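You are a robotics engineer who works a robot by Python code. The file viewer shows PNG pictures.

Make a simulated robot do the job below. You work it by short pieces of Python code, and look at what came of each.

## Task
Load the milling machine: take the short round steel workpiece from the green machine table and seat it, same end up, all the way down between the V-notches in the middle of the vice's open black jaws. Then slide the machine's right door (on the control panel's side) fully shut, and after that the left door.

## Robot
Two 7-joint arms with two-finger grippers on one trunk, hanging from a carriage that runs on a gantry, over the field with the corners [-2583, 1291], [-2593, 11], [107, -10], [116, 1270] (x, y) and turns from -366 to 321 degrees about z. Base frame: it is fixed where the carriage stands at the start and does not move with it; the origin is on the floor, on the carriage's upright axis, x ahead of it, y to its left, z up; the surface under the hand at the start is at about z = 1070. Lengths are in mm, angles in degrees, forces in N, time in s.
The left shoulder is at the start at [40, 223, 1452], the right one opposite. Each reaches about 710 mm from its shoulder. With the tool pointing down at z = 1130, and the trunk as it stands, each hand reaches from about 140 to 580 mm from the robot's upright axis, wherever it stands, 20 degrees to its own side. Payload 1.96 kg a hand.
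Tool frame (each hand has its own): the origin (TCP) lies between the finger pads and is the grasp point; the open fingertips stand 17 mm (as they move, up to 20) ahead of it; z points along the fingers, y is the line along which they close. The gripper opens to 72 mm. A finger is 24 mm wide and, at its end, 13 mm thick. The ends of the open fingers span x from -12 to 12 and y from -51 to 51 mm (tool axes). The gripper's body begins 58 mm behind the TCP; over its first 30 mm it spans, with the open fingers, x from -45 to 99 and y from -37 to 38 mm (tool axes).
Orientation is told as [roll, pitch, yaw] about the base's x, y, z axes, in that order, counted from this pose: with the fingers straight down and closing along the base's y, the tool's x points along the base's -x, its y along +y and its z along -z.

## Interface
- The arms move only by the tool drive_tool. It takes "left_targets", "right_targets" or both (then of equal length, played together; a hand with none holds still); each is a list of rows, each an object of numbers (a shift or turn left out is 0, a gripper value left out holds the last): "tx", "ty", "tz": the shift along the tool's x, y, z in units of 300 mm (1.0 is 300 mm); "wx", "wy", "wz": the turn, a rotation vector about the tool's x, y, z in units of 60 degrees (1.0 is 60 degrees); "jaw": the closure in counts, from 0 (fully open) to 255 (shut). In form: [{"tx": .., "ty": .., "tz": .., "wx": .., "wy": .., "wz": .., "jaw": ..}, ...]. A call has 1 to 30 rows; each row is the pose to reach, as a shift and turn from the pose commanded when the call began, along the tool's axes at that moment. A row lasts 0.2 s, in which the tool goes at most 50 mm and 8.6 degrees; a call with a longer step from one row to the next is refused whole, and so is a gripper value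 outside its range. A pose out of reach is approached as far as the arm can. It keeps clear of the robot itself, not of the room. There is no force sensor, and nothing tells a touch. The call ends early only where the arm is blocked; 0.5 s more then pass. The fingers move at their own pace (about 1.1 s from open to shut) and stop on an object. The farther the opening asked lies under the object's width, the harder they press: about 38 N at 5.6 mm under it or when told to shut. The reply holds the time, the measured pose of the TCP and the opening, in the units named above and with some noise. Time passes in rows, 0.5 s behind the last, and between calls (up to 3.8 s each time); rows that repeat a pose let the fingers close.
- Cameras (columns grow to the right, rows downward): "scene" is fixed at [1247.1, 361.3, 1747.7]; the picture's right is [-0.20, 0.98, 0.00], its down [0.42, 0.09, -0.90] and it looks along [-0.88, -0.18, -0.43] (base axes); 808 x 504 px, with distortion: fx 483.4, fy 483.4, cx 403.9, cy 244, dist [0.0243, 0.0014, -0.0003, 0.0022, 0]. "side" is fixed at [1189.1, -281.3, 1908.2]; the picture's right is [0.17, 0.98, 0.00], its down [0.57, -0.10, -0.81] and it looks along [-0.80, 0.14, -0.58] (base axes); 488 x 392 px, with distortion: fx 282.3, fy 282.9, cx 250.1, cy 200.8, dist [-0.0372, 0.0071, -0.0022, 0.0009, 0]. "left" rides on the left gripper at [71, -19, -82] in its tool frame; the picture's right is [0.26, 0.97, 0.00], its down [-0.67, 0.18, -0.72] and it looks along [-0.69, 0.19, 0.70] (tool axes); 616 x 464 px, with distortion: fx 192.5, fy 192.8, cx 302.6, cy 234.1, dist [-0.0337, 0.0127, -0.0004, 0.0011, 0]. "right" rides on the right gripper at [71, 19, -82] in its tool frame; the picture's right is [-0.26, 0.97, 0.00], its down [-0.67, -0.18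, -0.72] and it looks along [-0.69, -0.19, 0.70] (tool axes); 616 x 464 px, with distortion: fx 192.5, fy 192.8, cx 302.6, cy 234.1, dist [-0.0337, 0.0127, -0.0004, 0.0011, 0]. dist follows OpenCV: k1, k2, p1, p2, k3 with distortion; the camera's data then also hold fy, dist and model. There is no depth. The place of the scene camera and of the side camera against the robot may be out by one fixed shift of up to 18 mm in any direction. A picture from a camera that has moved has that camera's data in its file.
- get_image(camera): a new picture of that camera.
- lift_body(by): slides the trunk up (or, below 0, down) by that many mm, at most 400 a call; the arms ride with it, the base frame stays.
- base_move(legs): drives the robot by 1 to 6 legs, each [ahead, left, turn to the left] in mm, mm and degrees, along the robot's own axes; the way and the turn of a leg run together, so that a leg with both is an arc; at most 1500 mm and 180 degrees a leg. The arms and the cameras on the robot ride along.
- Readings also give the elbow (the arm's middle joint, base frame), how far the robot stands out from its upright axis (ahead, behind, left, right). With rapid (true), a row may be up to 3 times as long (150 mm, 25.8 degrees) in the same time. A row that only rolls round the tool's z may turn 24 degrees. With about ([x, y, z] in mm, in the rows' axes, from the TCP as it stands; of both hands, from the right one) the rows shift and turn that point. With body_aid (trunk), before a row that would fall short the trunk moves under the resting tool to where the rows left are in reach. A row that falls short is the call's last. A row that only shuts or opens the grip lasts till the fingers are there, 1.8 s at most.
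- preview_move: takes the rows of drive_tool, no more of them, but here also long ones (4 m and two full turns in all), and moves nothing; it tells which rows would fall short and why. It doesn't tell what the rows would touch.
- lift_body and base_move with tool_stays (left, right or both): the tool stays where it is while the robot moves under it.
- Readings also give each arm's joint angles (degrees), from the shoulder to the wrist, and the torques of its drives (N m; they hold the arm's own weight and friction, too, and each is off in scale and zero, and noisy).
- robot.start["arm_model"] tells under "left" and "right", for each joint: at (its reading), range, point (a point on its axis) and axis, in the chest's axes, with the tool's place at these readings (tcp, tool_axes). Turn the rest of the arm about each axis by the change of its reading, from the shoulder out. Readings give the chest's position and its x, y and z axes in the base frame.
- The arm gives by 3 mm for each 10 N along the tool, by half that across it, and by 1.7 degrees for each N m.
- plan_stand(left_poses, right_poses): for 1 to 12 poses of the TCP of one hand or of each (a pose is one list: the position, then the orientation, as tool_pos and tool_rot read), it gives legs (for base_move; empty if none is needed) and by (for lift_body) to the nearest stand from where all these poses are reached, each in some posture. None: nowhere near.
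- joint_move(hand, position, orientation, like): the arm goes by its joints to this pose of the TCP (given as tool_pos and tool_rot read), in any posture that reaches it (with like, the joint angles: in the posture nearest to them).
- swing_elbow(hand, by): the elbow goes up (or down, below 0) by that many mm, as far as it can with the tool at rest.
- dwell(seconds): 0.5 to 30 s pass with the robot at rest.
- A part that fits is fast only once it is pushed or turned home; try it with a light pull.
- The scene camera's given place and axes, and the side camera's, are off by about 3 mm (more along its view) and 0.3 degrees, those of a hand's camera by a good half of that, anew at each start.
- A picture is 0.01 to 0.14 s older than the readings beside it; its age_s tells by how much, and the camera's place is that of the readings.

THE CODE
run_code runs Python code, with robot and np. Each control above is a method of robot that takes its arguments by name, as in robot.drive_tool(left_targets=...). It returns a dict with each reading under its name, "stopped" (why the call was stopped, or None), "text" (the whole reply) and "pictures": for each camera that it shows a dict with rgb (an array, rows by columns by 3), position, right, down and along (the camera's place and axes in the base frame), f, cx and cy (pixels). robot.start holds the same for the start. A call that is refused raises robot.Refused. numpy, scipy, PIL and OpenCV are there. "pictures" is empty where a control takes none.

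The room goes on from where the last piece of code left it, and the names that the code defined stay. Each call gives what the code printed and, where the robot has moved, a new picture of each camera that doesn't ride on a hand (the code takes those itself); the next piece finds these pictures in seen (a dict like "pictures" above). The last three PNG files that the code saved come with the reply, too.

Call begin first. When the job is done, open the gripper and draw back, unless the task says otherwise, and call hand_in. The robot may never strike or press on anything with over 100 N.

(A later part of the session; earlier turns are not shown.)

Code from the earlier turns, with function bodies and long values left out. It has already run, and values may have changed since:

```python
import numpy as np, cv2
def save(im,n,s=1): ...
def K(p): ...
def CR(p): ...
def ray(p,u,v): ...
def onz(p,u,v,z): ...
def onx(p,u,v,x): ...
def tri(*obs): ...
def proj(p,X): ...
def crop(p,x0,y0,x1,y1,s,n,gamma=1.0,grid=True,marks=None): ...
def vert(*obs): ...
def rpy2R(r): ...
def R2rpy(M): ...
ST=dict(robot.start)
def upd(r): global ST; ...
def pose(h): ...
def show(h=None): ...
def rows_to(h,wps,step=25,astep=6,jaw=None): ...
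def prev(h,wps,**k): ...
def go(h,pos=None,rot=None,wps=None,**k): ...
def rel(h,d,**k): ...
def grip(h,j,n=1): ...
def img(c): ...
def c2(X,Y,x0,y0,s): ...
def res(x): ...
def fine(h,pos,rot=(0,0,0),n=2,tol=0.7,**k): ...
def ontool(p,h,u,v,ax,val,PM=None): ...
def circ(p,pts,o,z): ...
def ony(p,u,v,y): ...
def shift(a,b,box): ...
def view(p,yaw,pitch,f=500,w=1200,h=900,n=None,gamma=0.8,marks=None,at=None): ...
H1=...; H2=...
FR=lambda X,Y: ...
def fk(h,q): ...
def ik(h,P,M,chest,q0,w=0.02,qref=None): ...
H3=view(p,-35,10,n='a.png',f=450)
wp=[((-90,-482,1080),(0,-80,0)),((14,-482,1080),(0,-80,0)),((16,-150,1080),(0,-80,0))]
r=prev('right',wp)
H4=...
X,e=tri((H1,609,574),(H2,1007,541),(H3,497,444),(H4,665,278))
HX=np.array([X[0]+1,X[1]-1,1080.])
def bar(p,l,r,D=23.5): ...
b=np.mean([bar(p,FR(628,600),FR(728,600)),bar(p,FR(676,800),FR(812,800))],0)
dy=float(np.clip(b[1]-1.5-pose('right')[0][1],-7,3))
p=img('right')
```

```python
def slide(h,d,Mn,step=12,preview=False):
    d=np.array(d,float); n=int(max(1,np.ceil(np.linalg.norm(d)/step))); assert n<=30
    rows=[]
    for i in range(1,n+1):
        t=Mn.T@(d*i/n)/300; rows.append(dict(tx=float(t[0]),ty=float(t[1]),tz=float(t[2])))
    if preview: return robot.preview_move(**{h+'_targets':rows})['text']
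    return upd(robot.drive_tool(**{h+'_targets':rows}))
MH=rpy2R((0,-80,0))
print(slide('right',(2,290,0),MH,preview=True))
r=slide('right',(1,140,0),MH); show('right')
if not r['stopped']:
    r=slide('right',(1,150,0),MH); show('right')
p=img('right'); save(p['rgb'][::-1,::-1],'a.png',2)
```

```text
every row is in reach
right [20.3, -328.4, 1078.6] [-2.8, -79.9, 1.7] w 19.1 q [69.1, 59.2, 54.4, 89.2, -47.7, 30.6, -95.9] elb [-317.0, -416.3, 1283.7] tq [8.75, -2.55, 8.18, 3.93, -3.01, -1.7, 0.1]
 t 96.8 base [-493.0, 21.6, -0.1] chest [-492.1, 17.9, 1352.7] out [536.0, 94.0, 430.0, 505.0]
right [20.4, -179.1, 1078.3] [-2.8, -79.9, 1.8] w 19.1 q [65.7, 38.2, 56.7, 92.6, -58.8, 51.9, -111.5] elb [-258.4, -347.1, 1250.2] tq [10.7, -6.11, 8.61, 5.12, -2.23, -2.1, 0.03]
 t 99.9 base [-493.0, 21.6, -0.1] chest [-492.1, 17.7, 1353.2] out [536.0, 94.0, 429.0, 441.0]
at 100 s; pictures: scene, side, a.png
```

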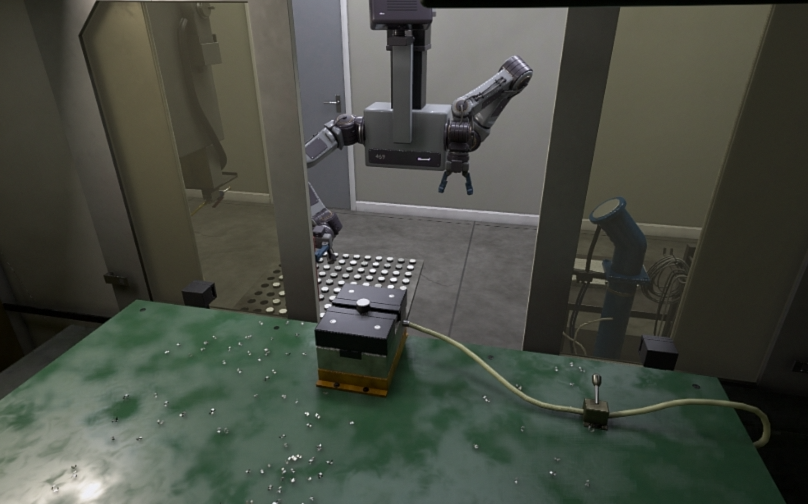

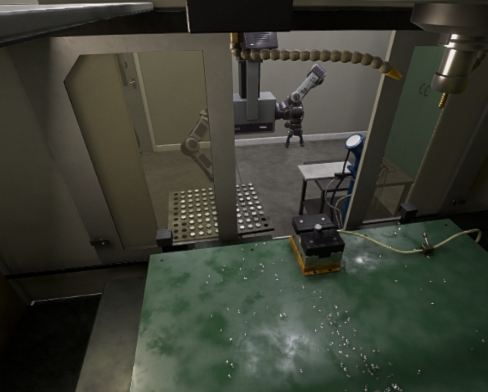

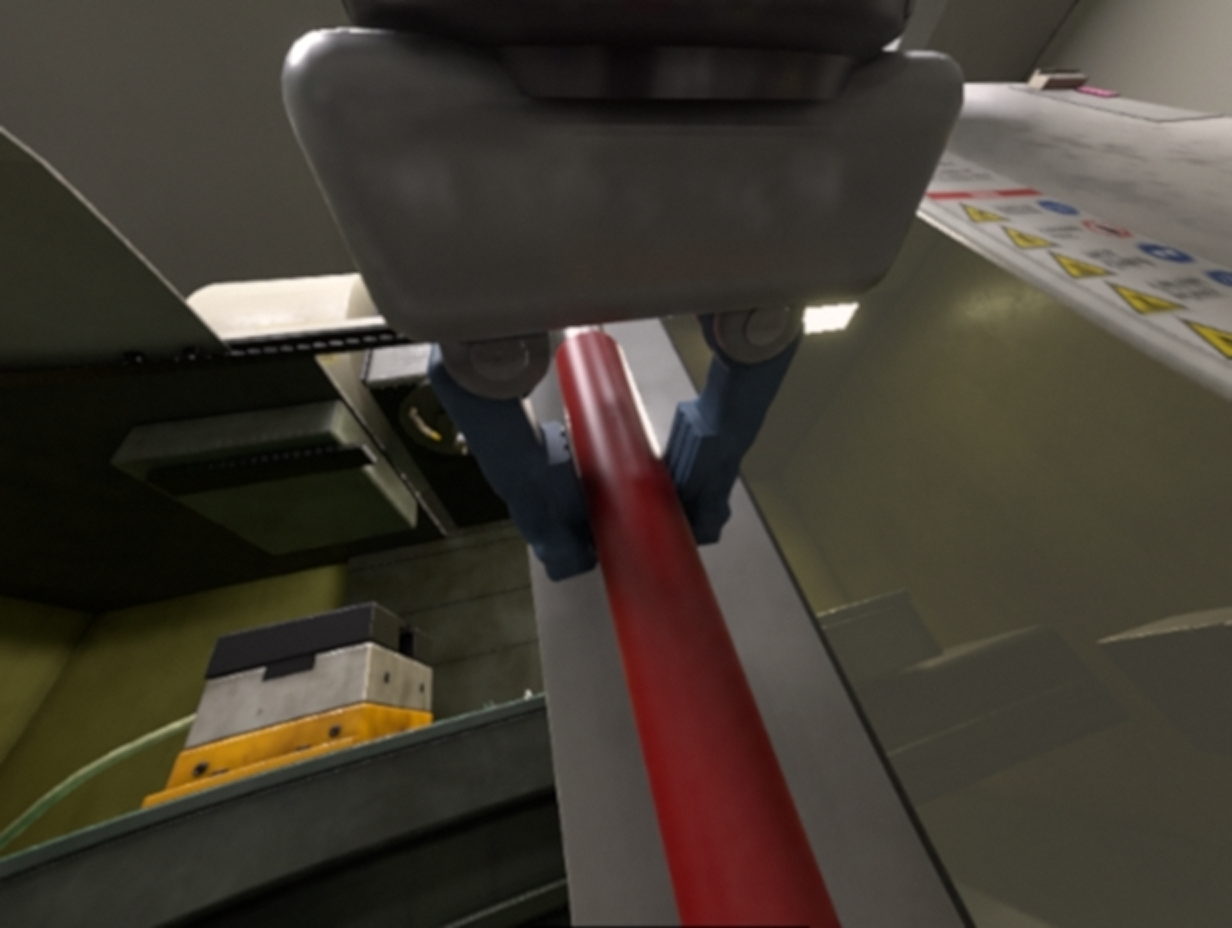

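```python
slide('right',(0,-5,0),MH,step=5)
r=upd(robot.base_move(legs=[[0,260,0]],tool_stays='right')); show()
print(slide('right',(2,310,0),MH,preview=True))
p=img('right'); save(p['rgb'][::-1,::-1],'a.png',1)
```

```text
left [-213.6, 487.3, 1238.4] [-0.3, -9.6, 0.0] w 72.2 q [168.5, 34.7, 32.3, 143.8, 45.3, -25.7, 1.3] elb [-383.5, 637.6, 1568.3] tq [6.08, -2.19, 3.85, -3.74, 0.11, 0.19, 0.06]
right [20.5, -179.0, 1078.3] [-0.3, -79.9, 0.4] w 19.1 q [68.5, 64.2, 52.6, 70.2, -45.0, 11.5, -80.2] elb [-334.0, -173.4, 1287.9] tq [9.68, 4.71, 7.51, -0.64, -4.37, 0.07, 0.03]
 t 106.0 base [-494.1, 276.6, 0.1] chest [-492.0, 278.1, 1353.0] out [537.0, 94.0, 430.0, 519.0]
every row is in reach
at 106 s; pictures: scene, side, a.png
```

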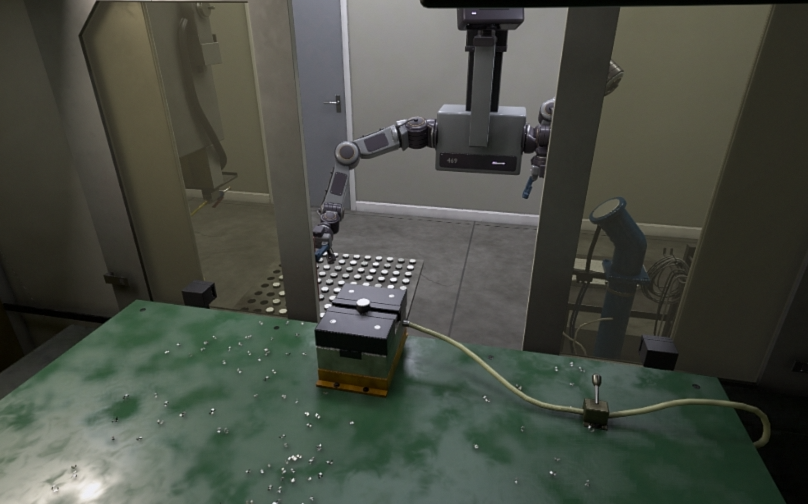

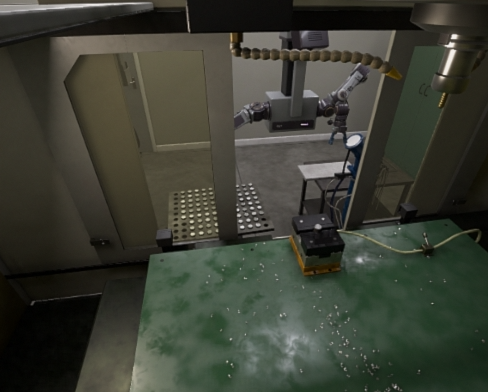

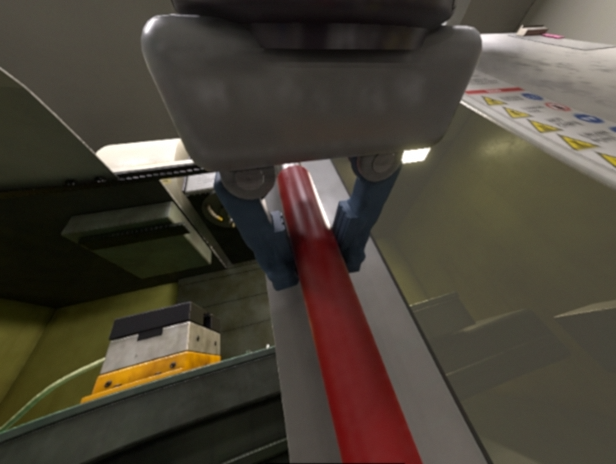

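```python
r=slide('right',(1.7,245,0),MH); show('right')
def creep(h,sgn,Mn,n=12,s=5):
    for i in range(n):
        y0=pose(h)[0][1]; r=slide(h,(0.007*sgn*s,sgn*s,0),Mn,step=2.5); y1=pose(h)[0][1]
        print(i,ST[h+'_tool_pos'],'dy %.1f'%(y1-y0),ST[h+'_joint torques'],ST[h+'_width'])
        if r['stopped'] or (y1-y0)*sgn<0.35*s: break
if not r['stopped']: creep('right',1,MH)
```

```text
right [23.0, 61.2, 1078.5] [-3.1, -79.9, 2.2] w 19.1 q [66.9, 41.4, 55.8, 92.8, -56.4, 49.3, -108.4] elb [-265.0, -100.8, 1253.7] tq [8.79, -5.15, 7.71, 4.03, -1.48, -1.84, 0.11]
 t 110.7 base [-494.1, 276.6, 0.1] chest [-492.0, 277.1, 1352.4] out [539.0, 94.0, 429.0, 454.0]
0 [24.5, 65.6, 1078.6] dy 4.4 [8.86, -6.78, 7.63, 4.75, -1.17, -2.15, 0.07] 19.1
1 [22.7, 69.5, 1079.5] dy 3.9 [8.48, -6.3, 7.04, 5.56, -0.15, -2.18, 0.27] 19.1
2 [23.1, 73.9, 1078.9] dy 4.4 [8.43, -6.73, 6.76, 5.25, -0.49, -2.29, 0.18] 19.1
3 [23.7, 79.2, 1077.4] dy 5.3 [9.44, -7.17, 7.75, 5.5, -1.25, -2.09, 0.03] 19.1
4 [23.6, 84.2, 1078.0] dy 5.0 [9.29, -7.02, 7.38, 5.24, -1.23, -2.14, 0.01] 19.1
5 [23.1, 89.1, 1078.4] dy 4.9 [9.17, -7.61, 7.45, 5.04, -1.22, -2.11, -0.08] 19.1
6 [23.1, 94.7, 1078.2] dy 5.6 [8.03, -6.96, 6.44, 5.65, 0.02, -2.02, 0.17] 19.1
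7 [24.0, 107.4, 1079.0] dy 12.7 [9.0, 0.16, 6.27, 1.6, -1.79, -0.43, 0.19] 19.1
8 [24.0, 107.4, 1079.0] dy 0.0 [9.12, -4.27, 7.06, 3.98, -1.04, -1.49, 0.16] 19.1
at 120 s; pictures: scene, side
```

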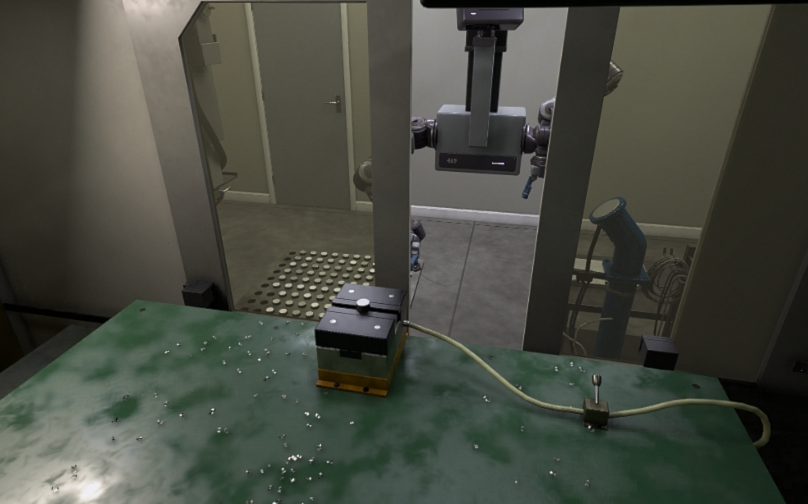

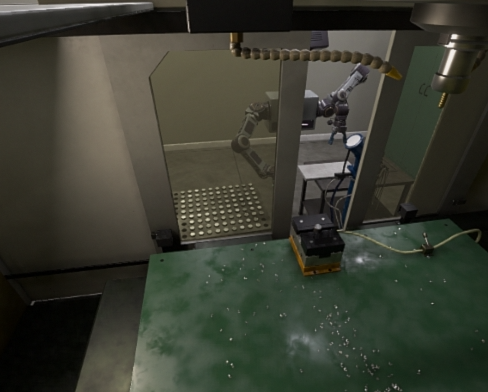

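```python
for i in range(2):
    slide('right',(0,4,0),MH,step=2); print(ST['right_tool_pos'],ST['right_joint torques'],ST['right_width'])
p=img('right'); save(p['rgb'][::-1,::-1],'a.png',1)
```

```text
[24.0, 107.4, 1079.0] [9.02, -8.02, 7.45, 5.77, -0.25, -2.49, 0.26] 19.1
[24.0, 107.5, 1078.9] [8.47, -12.83, 6.77, 7.85, 0.46, -3.17, -0.03] 18.7
at 121 s; pictures: scene, side, a.png
```

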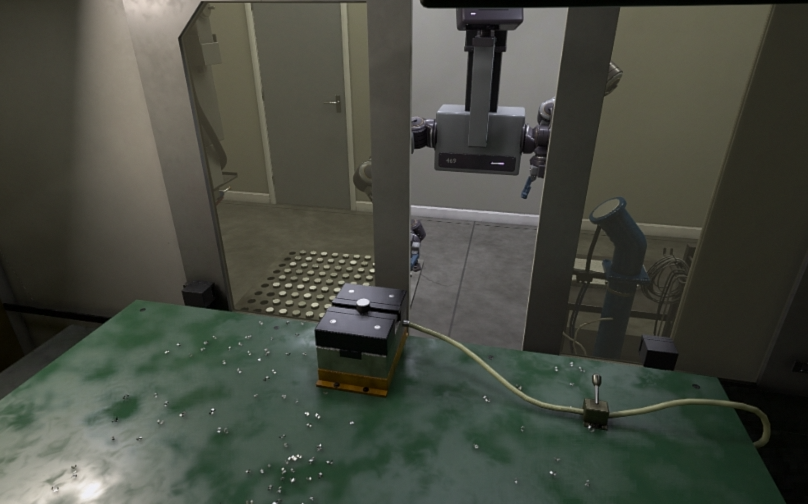

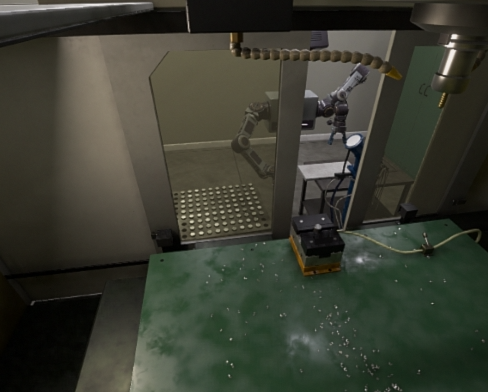

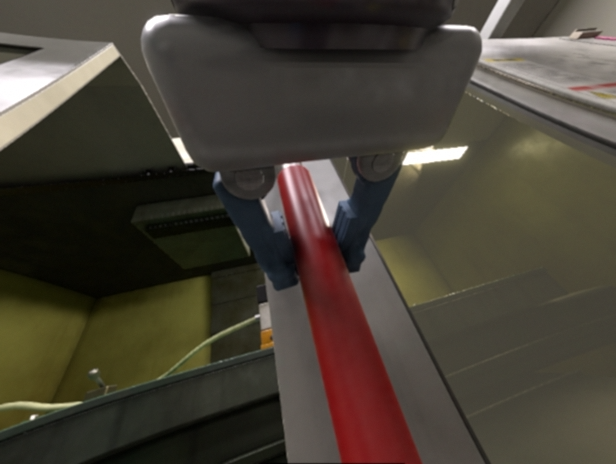

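```python
slide('right',(0,-13,0),MH,step=4); print(ST['right_tool_pos'],ST['right_joint torques'])
grip('right',0); slide('right',(-100,0,0),MH,step=15); show('right')
RD=seen['scene']
go('right',(-90,-20,1120),(0,-80,0)); 
r=upd(robot.base_move(legs=[[-240,0,0],[0,-255,0]])); show()
ch=np.array(ST['chest position']); T=np.array([ch[0]+400,370,1100.])
for s7 in (117,-117):
    qr=np.array([63,76,50.7,114.9,-64.5,25.7,s7]); q_,e=ik('left',T,MH,ch,qr,qref=qr); print(T,q_,e,fk('left',q_)[2][3]+ch)
```

```text
[24.0, 107.4, 1078.9] [8.57, 0.56, 5.5, 1.67, -1.13, -0.54, 0.24]
right [-78.1, 106.3, 1077.9] [-0.8, -79.7, 1.1] w 71.9 q [38.5, 40.1, 75.3, 110.9, -84.0, 40.1, -153.8] elb [-324.1, -92.1, 1180.4] tq [5.95, 1.38, 5.85, 2.92, -1.09, -0.69, 0.03]
 t 126.0 base [-494.1, 276.6, 0.1] chest [-493.0, 278.9, 1353.5] out [436.0, 94.0, 430.0, 435.0]
left [-455.5, 233.7, 1238.1] [-0.2, -9.7, 0.1] w 72.2 q [168.5, 34.7, 32.3, 143.8, 45.3, -25.8, 1.3] elb [-630.4, 380.4, 1568.7] tq [6.29, -1.76, 3.87, -3.74, 0.07, 0.2, 0.08]
right [-334.8, -275.3, 1121.4] [-0.2, -80.1, 0.1] w 71.9 q [38.9, 73.2, 80.3, 124.1, -64.3, 31.1, -132.5] elb [-634.0, -439.5, 1272.5] tq [4.85, 5.78, 6.23, 2.84, -1.66, -0.49, 0.09]
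 t 131.2 base [-737.3, 21.2, 0.1] chest [-736.4, 22.3, 1352.3] out [423.0, 94.0, 430.0, 529.0]
[-336.4  370.  1100. ] [ -9.7  38.5 146.5 128.3 -64.9  40.5 171.5] 81.27585727633925 [-709.4  395.4 1138. ]
[-336.4  370.  1100. ] [  62.7   76.3   50.5  115.4  -65.2   25.5 -117.8] 0.0003516625949237116 [-631.1  493.1 1298.7]
at 131 s; pictures: scene, side
```

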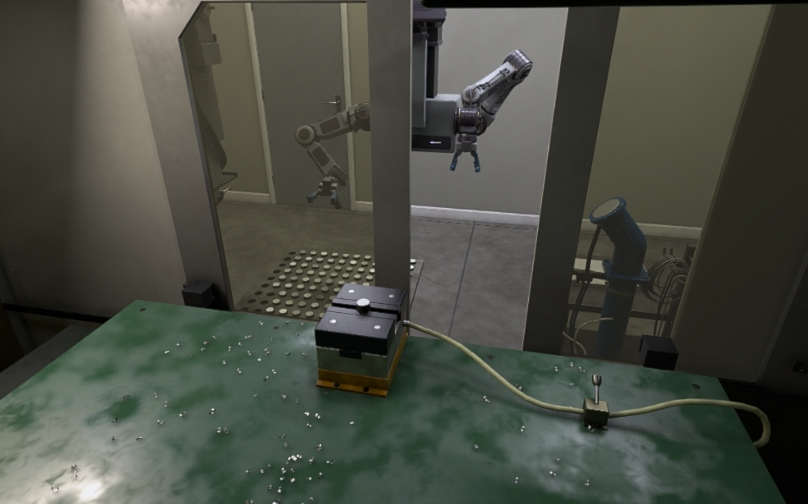

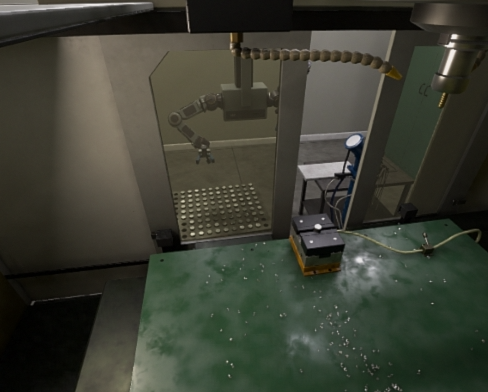

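```python
qa=np.array(ST['left_joint angles'])
for s in np.linspace(0,1,6): f=fk('left',qa+(q_-qa)*s); print(f[0]+ch,f[2][3]+ch)
try:
    r=upd(robot.joint_move(hand='left',position=[float(x) for x in T],orientation=[0,-80,0],like=[float(x) for x in q_])); show()
    J1=view(img('left'),20,5,n='a.png',f=450,marks=[[20,514,1134]])
except robot.Refused as ex: print('refused',ex)
```

```text
[-457.   232.7 1238. ] [-629.   381.2 1565.9]
[-439.2  128.9 1210.1] [-568.6  410.9 1510. ]
[-400.5   77.5 1217.1] [-541.1  437.4 1439.3]
[-338.8  108.  1209.8] [-548.1  460.3 1371.1]
[-301.5  216.8 1161.6] [-582.5  479.  1320.9]
[-336.4  370.  1100. ] [-631.1  493.1 1298.7]
left [-335.9, 368.3, 1099.3] [-0.3, -80.0, 0.5] w 72.2 q [65.8, 75.4, 46.6, 115.3, -66.4, 26.2, -117.4] elb [-627.4, 491.9, 1300.3] tq [6.08, 2.87, 5.01, 2.24, -1.52, -0.35, 0.04]
right [-334.8, -275.7, 1121.3] [-0.2, -80.1, 0.1] w 71.9 q [38.9, 73.2, 80.3, 124.2, -64.2, 31.2, -132.5] elb [-635.1, -444.6, 1272.8] tq [4.57, 5.23, 6.22, 3.08, -1.77, -0.52, 0.06]
 t 134.3 base [-737.3, 20.7, 0.1] chest [-736.6, 22.5, 1353.3] out [423.0, 94.0, 538.0, 529.0]
at 134 s; pictures: scene, side, a.png
```

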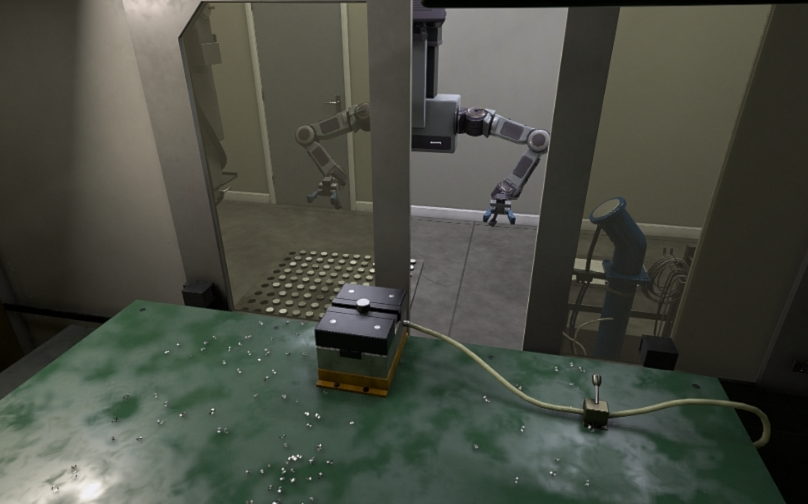

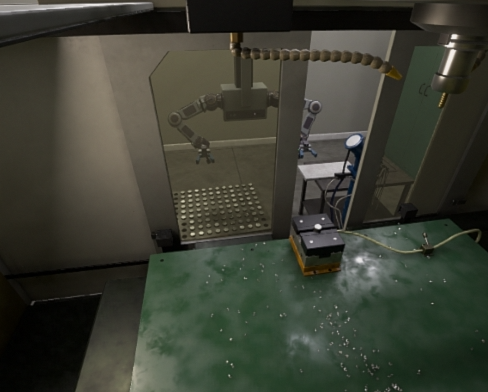

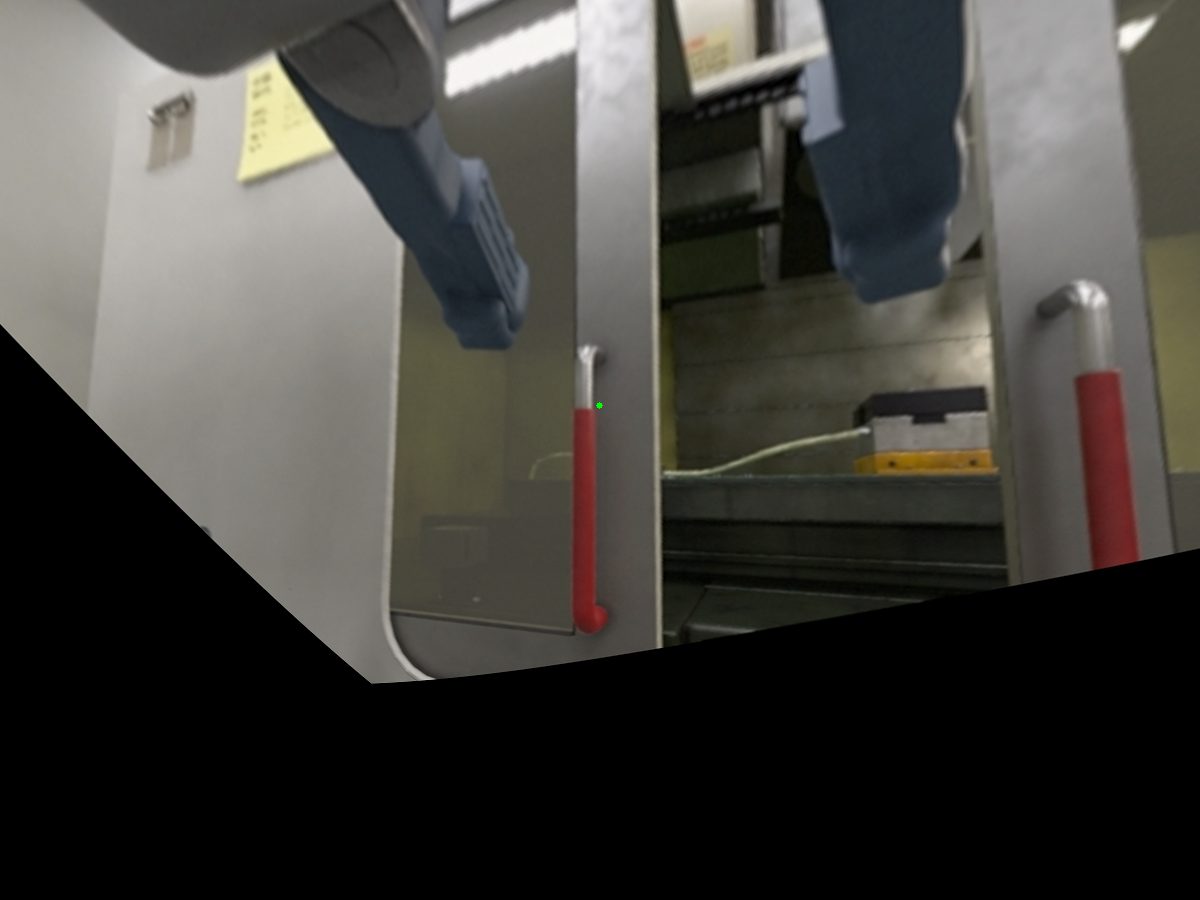

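```python
print(onx(J1,584,409,24),onx(J1,1098,373,21))
r=upd(robot.base_move(legs=[[240,10,0]])); show()
wp=[((-88,530,1080),(0,-80,0)),((26,530,1080),(0,-80,0)),((24,170,1080),(0,-80,0))]
r=prev('left',wp)
if 'every row' in r['text']:
    go('left',*wp[0]); show('left'); J2=view(img('left'),0,10,n='a.png',f=500,marks=[[24,530,1134],[24,530,1080]])
```

```text
[  24.   533.4 1132.4] [  21.   106.6 1133.6]
left [-97.9, 380.8, 1100.4] [-0.3, -80.0, 0.3] w 72.2 q [65.8, 75.5, 46.6, 115.2, -66.3, 25.9, -117.3] elb [-391.3, 504.4, 1298.8] tq [6.58, 3.0, 4.84, 1.83, -1.38, -0.4, 0.1]
right [-97.9, -265.4, 1120.8] [-0.2, -80.1, 0.1] w 71.9 q [38.9, 73.3, 80.3, 124.2, -64.2, 31.1, -132.5] elb [-399.7, -432.7, 1272.6] tq [5.21, 5.7, 6.19, 2.6, -1.61, -0.46, 0.1]
 t 136.3 base [-499.3, 32.1, 0.1] chest [-499.1, 33.2, 1352.4] out [423.0, 94.0, 538.0, 529.0]
every row is in reach
left [-88.9, 530.8, 1077.9] [-0.7, -80.0, 0.5] w 72.2 q [67.5, 79.8, 43.9, 82.5, -57.9, 5.8, -85.7] elb [-403.5, 509.7, 1307.2] tq [6.91, 4.68, 4.79, -0.77, -1.67, 0.17, 0.05]
 t 138.3 base [-494.5, 32.4, -0.1] chest [-498.6, 33.2, 1352.4] out [431.0, 94.0, 549.0, 529.0]
at 138 s; pictures: scene, side, a.png
```

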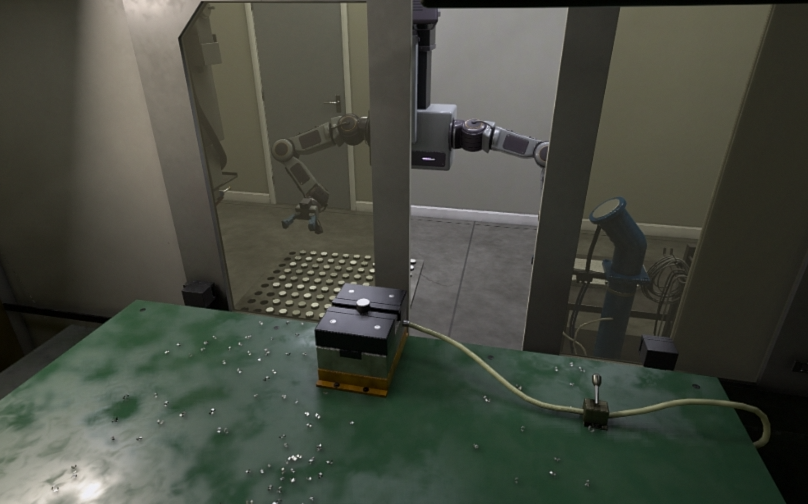

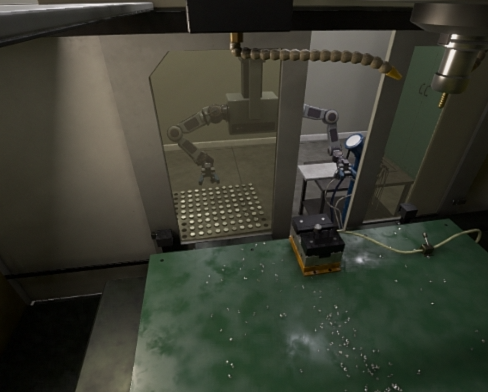

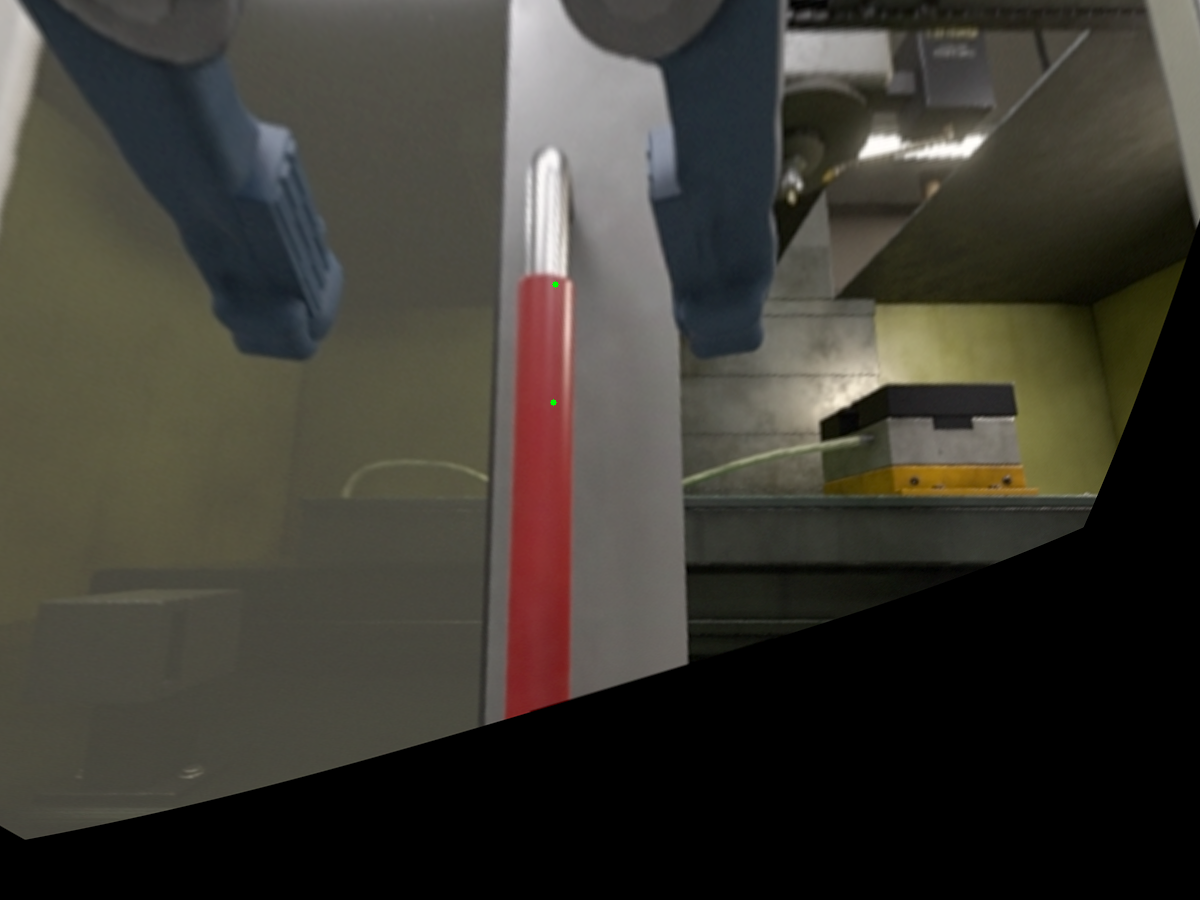

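```python
X,e=tri((J1,584,409),(J2,546,281)); print(X,e,bar(J2,(514,450),(573,450)),'door edge',onx(J2,684,480,76))
HX=np.array([26.5,onx(J2,544,400,24)[1],1080.]); print(HX)
go('left',HX-[50,0,0],(0,-80,0),step=15); go('left',HX,(0,-80,0),step=10); show('left')
p=img('left'); save(p['rgb'][::-1,::-1],'a.png',2)
```

```text
[  19.8  532.8 1132.5] [1.3, 1.3] [ 16.7 532.9] door edge [  76.   466.9 1053.2]
[  26.5  534.  1080. ]
left [26.4, 534.4, 1080.4] [2.2, -80.0, -1.9] w 72.2 q [67.3, 60.3, 49.3, 54.2, -46.1, 6.0, -68.6] elb [-330.0, 471.2, 1279.0] tq [10.6, 3.63, 4.82, -3.1, -1.53, 0.47, 0.09]
 t 141.3 base [-494.5, 32.4, -0.1] chest [-498.6, 33.2, 1352.4] out [546.0, 94.0, 556.0, 529.0]
at 141 s; pictures: scene, side, a.png
```

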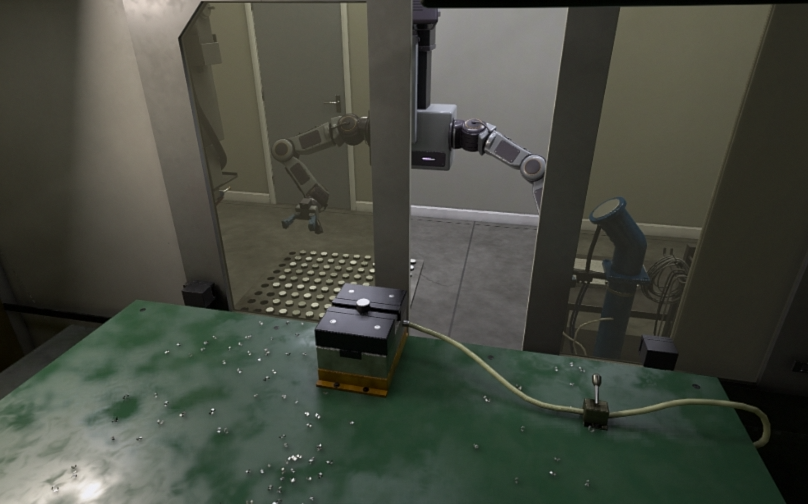

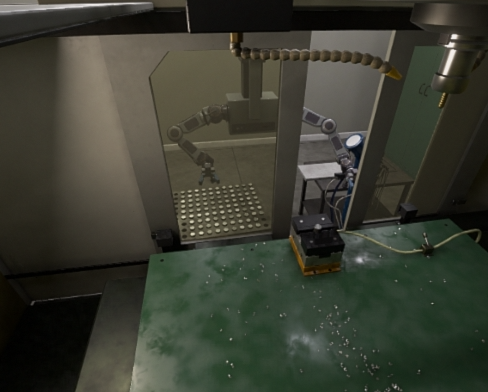

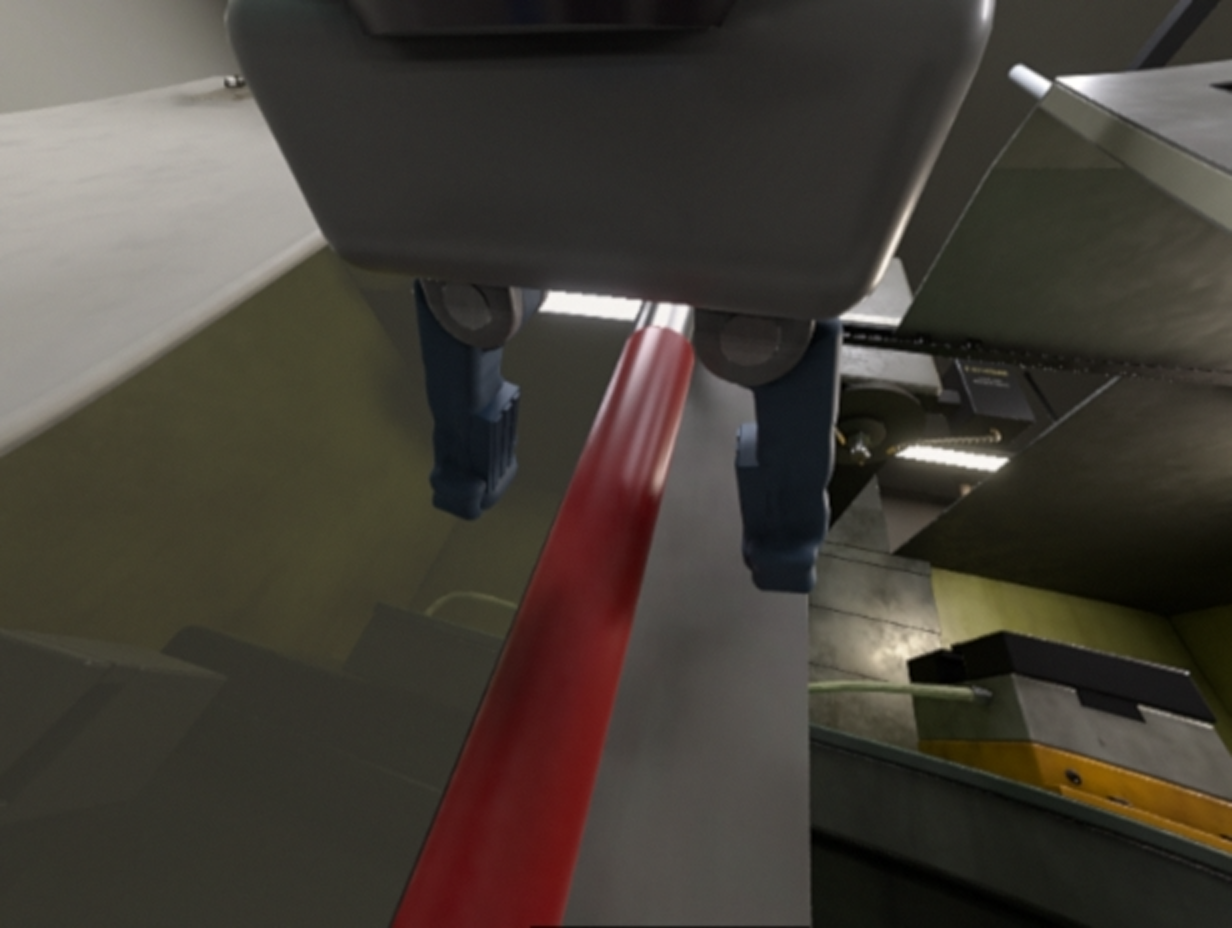

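```python
print(bar(p,FR(524,600),FR(637,600)))
grip('left',255); show('left')
r=slide('left',(-0.2,-30,0),MH,step=6); show('left')
if not r['stopped'] and pose('left')[0][1]<520:
    print(slide('left',(-2,-320,0),MH,preview=True))
    r=slide('left',(-1,-130,0),MH); show('left')
    if not r['stopped']: r=slide('left',(-1,-130,0),MH); show('left')
p=img('left'); save(p['rgb'][::-1,::-1],'a.png',2)
```

```text
[ 20.1 533.8]
left [26.7, 532.9, 1079.1] [1.9, -80.0, -1.8] w 19.1 q [67.4, 60.3, 49.3, 54.2, -46.1, 6.0, -68.6] elb [-329.1, 472.4, 1281.0] tq [10.56, 4.94, 4.57, -3.43, -1.38, 0.63, 0.09]
 t 142.7 base [-494.5, 32.4, -0.1] chest [-496.8, 32.4, 1352.9] out [548.0, 94.0, 556.0, 529.0]
left [27.1, 510.0, 1079.2] [2.8, -79.8, -2.1] w 19.1 q [68.6, 61.9, 51.6, 63.0, -44.2, 9.8, -75.2] elb [-332.0, 476.3, 1282.8] tq [12.59, -0.9, 6.03, 2.22, -2.94, -1.64, -0.01]
 t 144.5 base [-494.5, 32.4, -0.1] chest [-497.8, 34.6, 1352.2] out [548.0, 94.0, 534.0, 527.0]
every row is in reach
left [26.3, 376.8, 1080.3] [3.9, -79.7, -2.7] w 19.1 q [71.8, 56.9, 51.9, 86.7, -46.2, 31.7, -92.8] elb [-311.0, 461.0, 1286.0] tq [13.11, -2.78, 7.4, 3.59, -2.15, -2.06, 0.13]
 t 147.2 base [-494.5, 32.4, -0.1] chest [-498.2, 34.4, 1351.9] out [547.0, 94.0, 499.0, 528.0]
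left [23.8, 249.9, 1078.7] [3.6, -79.8, -2.5] w 19.1 q [69.1, 40.4, 54.1, 91.6, -54.1, 50.6, -105.0] elb [-267.1, 407.8, 1259.2] tq [13.84, -4.05, 7.6, 3.28, -1.54, -2.35, 0.14]
 t 149.9 base [-494.5, 32.3, -0.1] chest [-498.5, 34.1, 1353.1] out [546.0, 94.0, 450.0, 528.0]
at 150 s; pictures: scene, side, a.png
```

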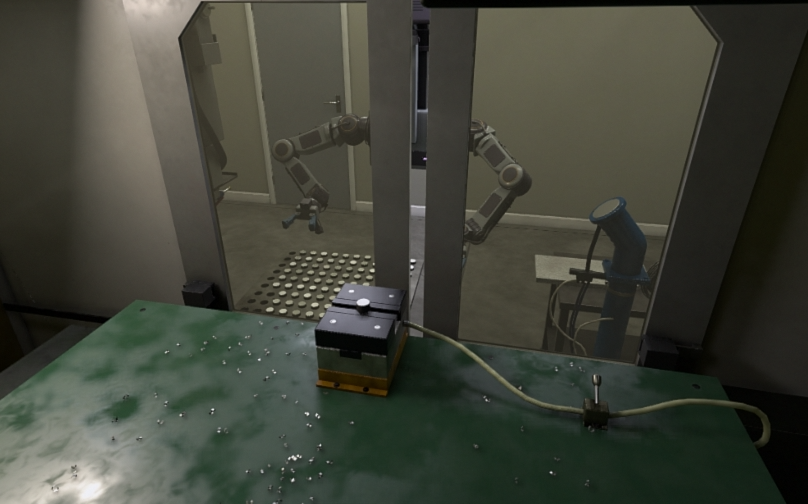

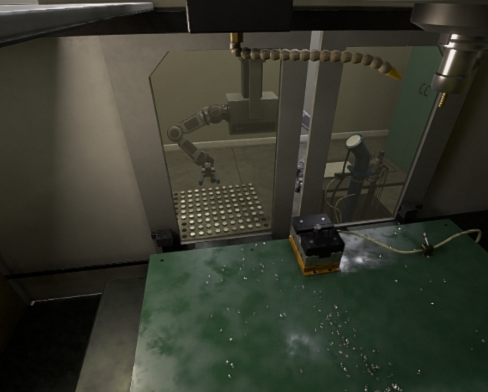

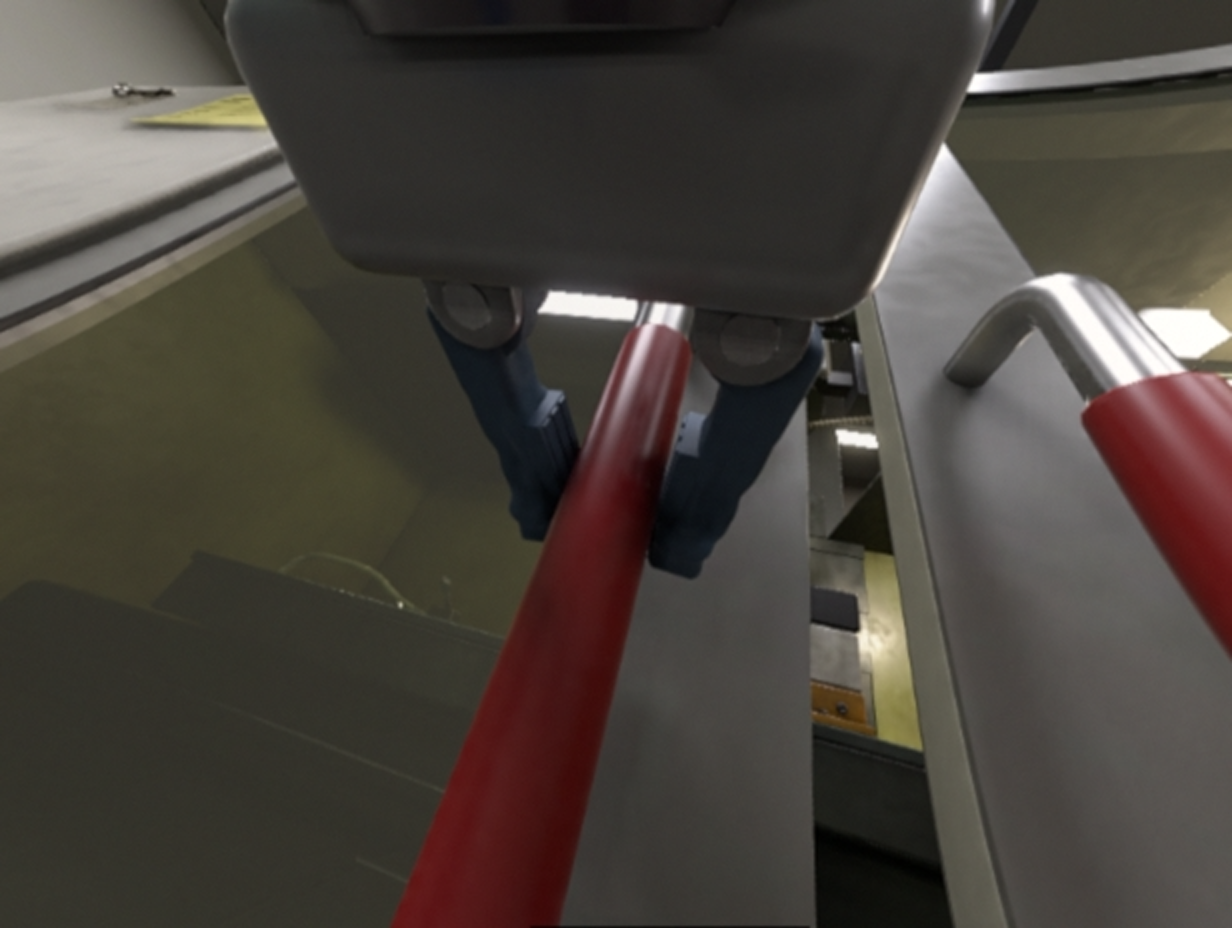

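```python
creep('left',-1,MH,n=12)
p=img('left'); save(p['rgb'][::-1,::-1],'a.png',2)
```

```text
0 [25.7, 246.9, 1078.4] dy -3.0 [13.17, -5.51, 7.01, 4.86, -0.72, -2.69, 0.13] 19.1
1 [23.5, 241.3, 1079.8] dy -5.6 [12.77, -6.12, 6.91, 4.6, -0.94, -2.69, 0.08] 19.1
2 [24.7, 235.2, 1079.2] dy -6.1 [12.97, -6.34, 7.03, 4.63, -0.92, -2.71, 0.05] 19.1
3 [25.2, 232.1, 1078.8] dy -3.1 [13.52, -6.21, 7.13, 4.49, -0.6, -2.72, 0.16] 19.1
4 [25.8, 226.4, 1079.8] dy -5.7 [13.74, -5.54, 7.32, 4.32, -0.51, -2.64, 0.15] 19.1
5 [24.7, 219.1, 1080.0] dy -7.3 [13.4, -4.29, 6.9, 2.85, -0.94, -2.03, 0.04] 19.1
6 [25.1, 211.6, 1079.2] dy -7.5 [13.32, 0.0, 6.26, 0.37, -1.13, -0.53, 0.15] 19.1
7 [25.1, 211.5, 1079.2] dy -0.1 [12.79, -4.1, 6.68, 3.2, -0.83, -1.95, -0.01] 19.1
at 159 s; pictures: scene, side, a.png
```

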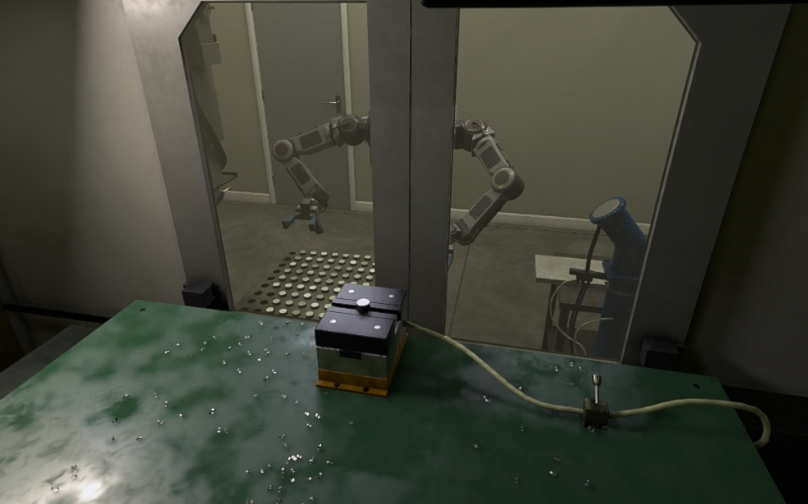

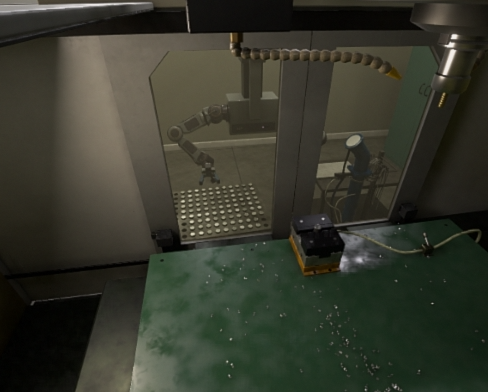

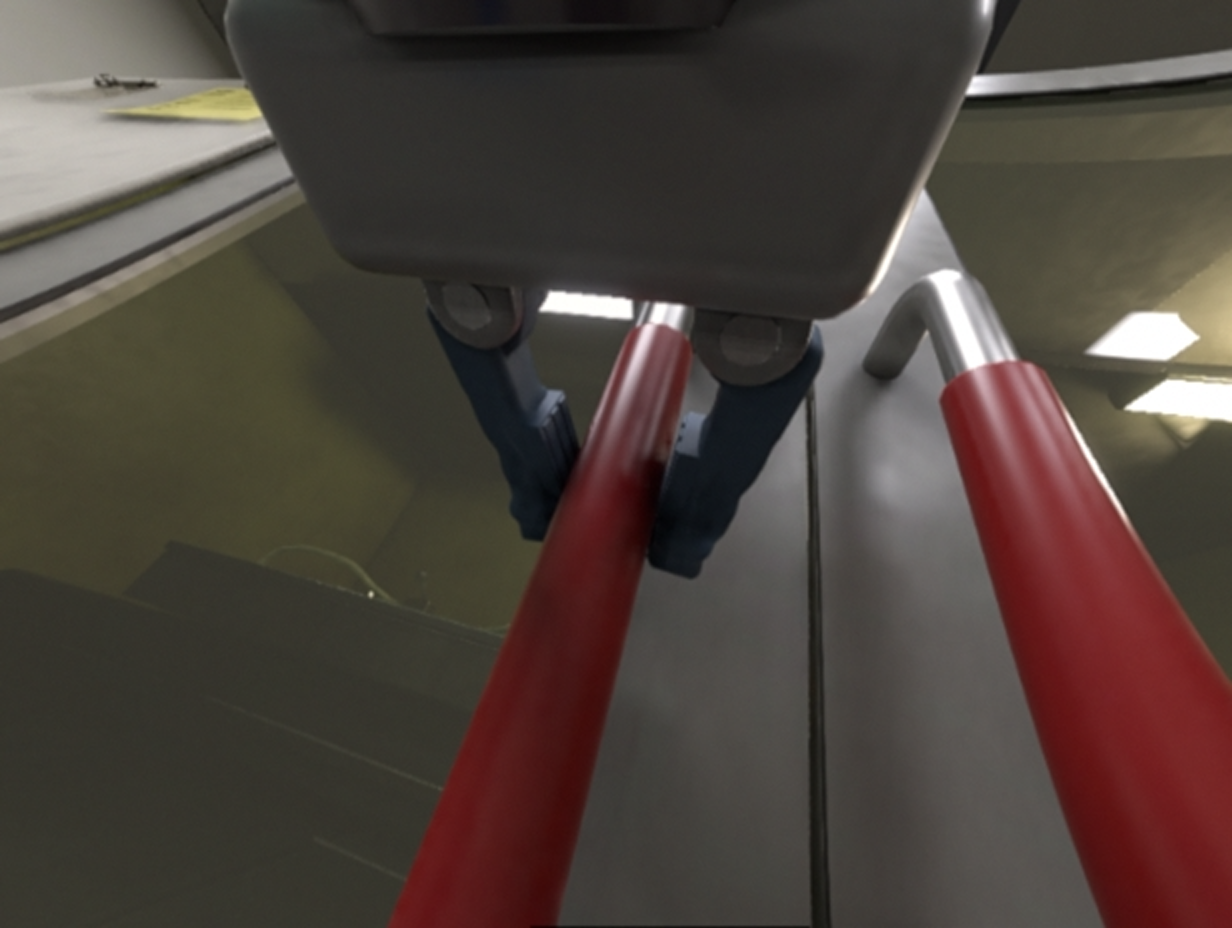

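```python
for i in range(2):
    slide('left',(0,-3.5,0),MH,step=2); print(ST['left_tool_pos'],ST['left_joint torques'],ST['left_width'])
slide('left',(0,12,0),MH,step=4); print(ST['left_tool_pos'],ST['left_joint torques'])
grip('left',0); slide('left',(-95,0,0),MH,step=15); show('left')
F1=view(img('left'),-10,10,n='a.png',f=500)
r=upd(robot.base_move(legs=[[-200,0,0]])); upd(robot.dwell(seconds=2)); show()
F2=view(img('left'),-10,10,n='b.png',f=500)
```

```text
[25.1, 211.3, 1079.2] [13.14, -8.14, 7.12, 5.01, -0.57, -2.95, -0.1] 19.1
[25.1, 211.3, 1079.2] [13.31, -11.19, 7.71, 7.43, 0.24, -4.04, 0.07] 19.1
[25.1, 211.3, 1079.2] [13.28, -1.16, 6.1, 2.21, -0.92, -1.14, 0.1]
left [-70.2, 208.7, 1078.8] [2.1, -79.7, -1.7] w 71.7 q [44.7, 40.0, 70.3, 109.1, -84.2, 44.0, -149.8] elb [-310.1, 403.1, 1189.5] tq [8.54, 1.64, 5.32, 2.92, -0.77, -0.85, 0.03]
 t 164.0 base [-494.5, 32.4, -0.1] chest [-499.6, 32.1, 1352.2] out [449.0, 94.0, 437.0, 529.0]
left [-270.5, 209.4, 1080.0] [2.0, -79.8, -1.6] w 71.7 q [44.7, 39.9, 70.3, 109.0, -84.2, 43.9, -149.7] elb [-514.0, 399.6, 1193.0] tq [9.0, 1.64, 5.04, 3.19, -0.7, -0.79, 0.07]
right [-296.7, -265.0, 1121.4] [-0.2, -80.2, 0.2] w 71.9 q [39.0, 73.3, 80.4, 124.3, -64.2, 31.2, -132.5] elb [-600.2, -430.9, 1269.3] tq [4.75, 5.78, 6.07, 3.01, -1.67, -0.48, 0.1]
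 t 167.8 base [-699.2, 31.4, 0.1] chest [-697.7, 32.7, 1351.2] out [449.0, 94.0, 437.0, 529.0]
at 168 s; pictures: scene, side, a.png, b.png
```

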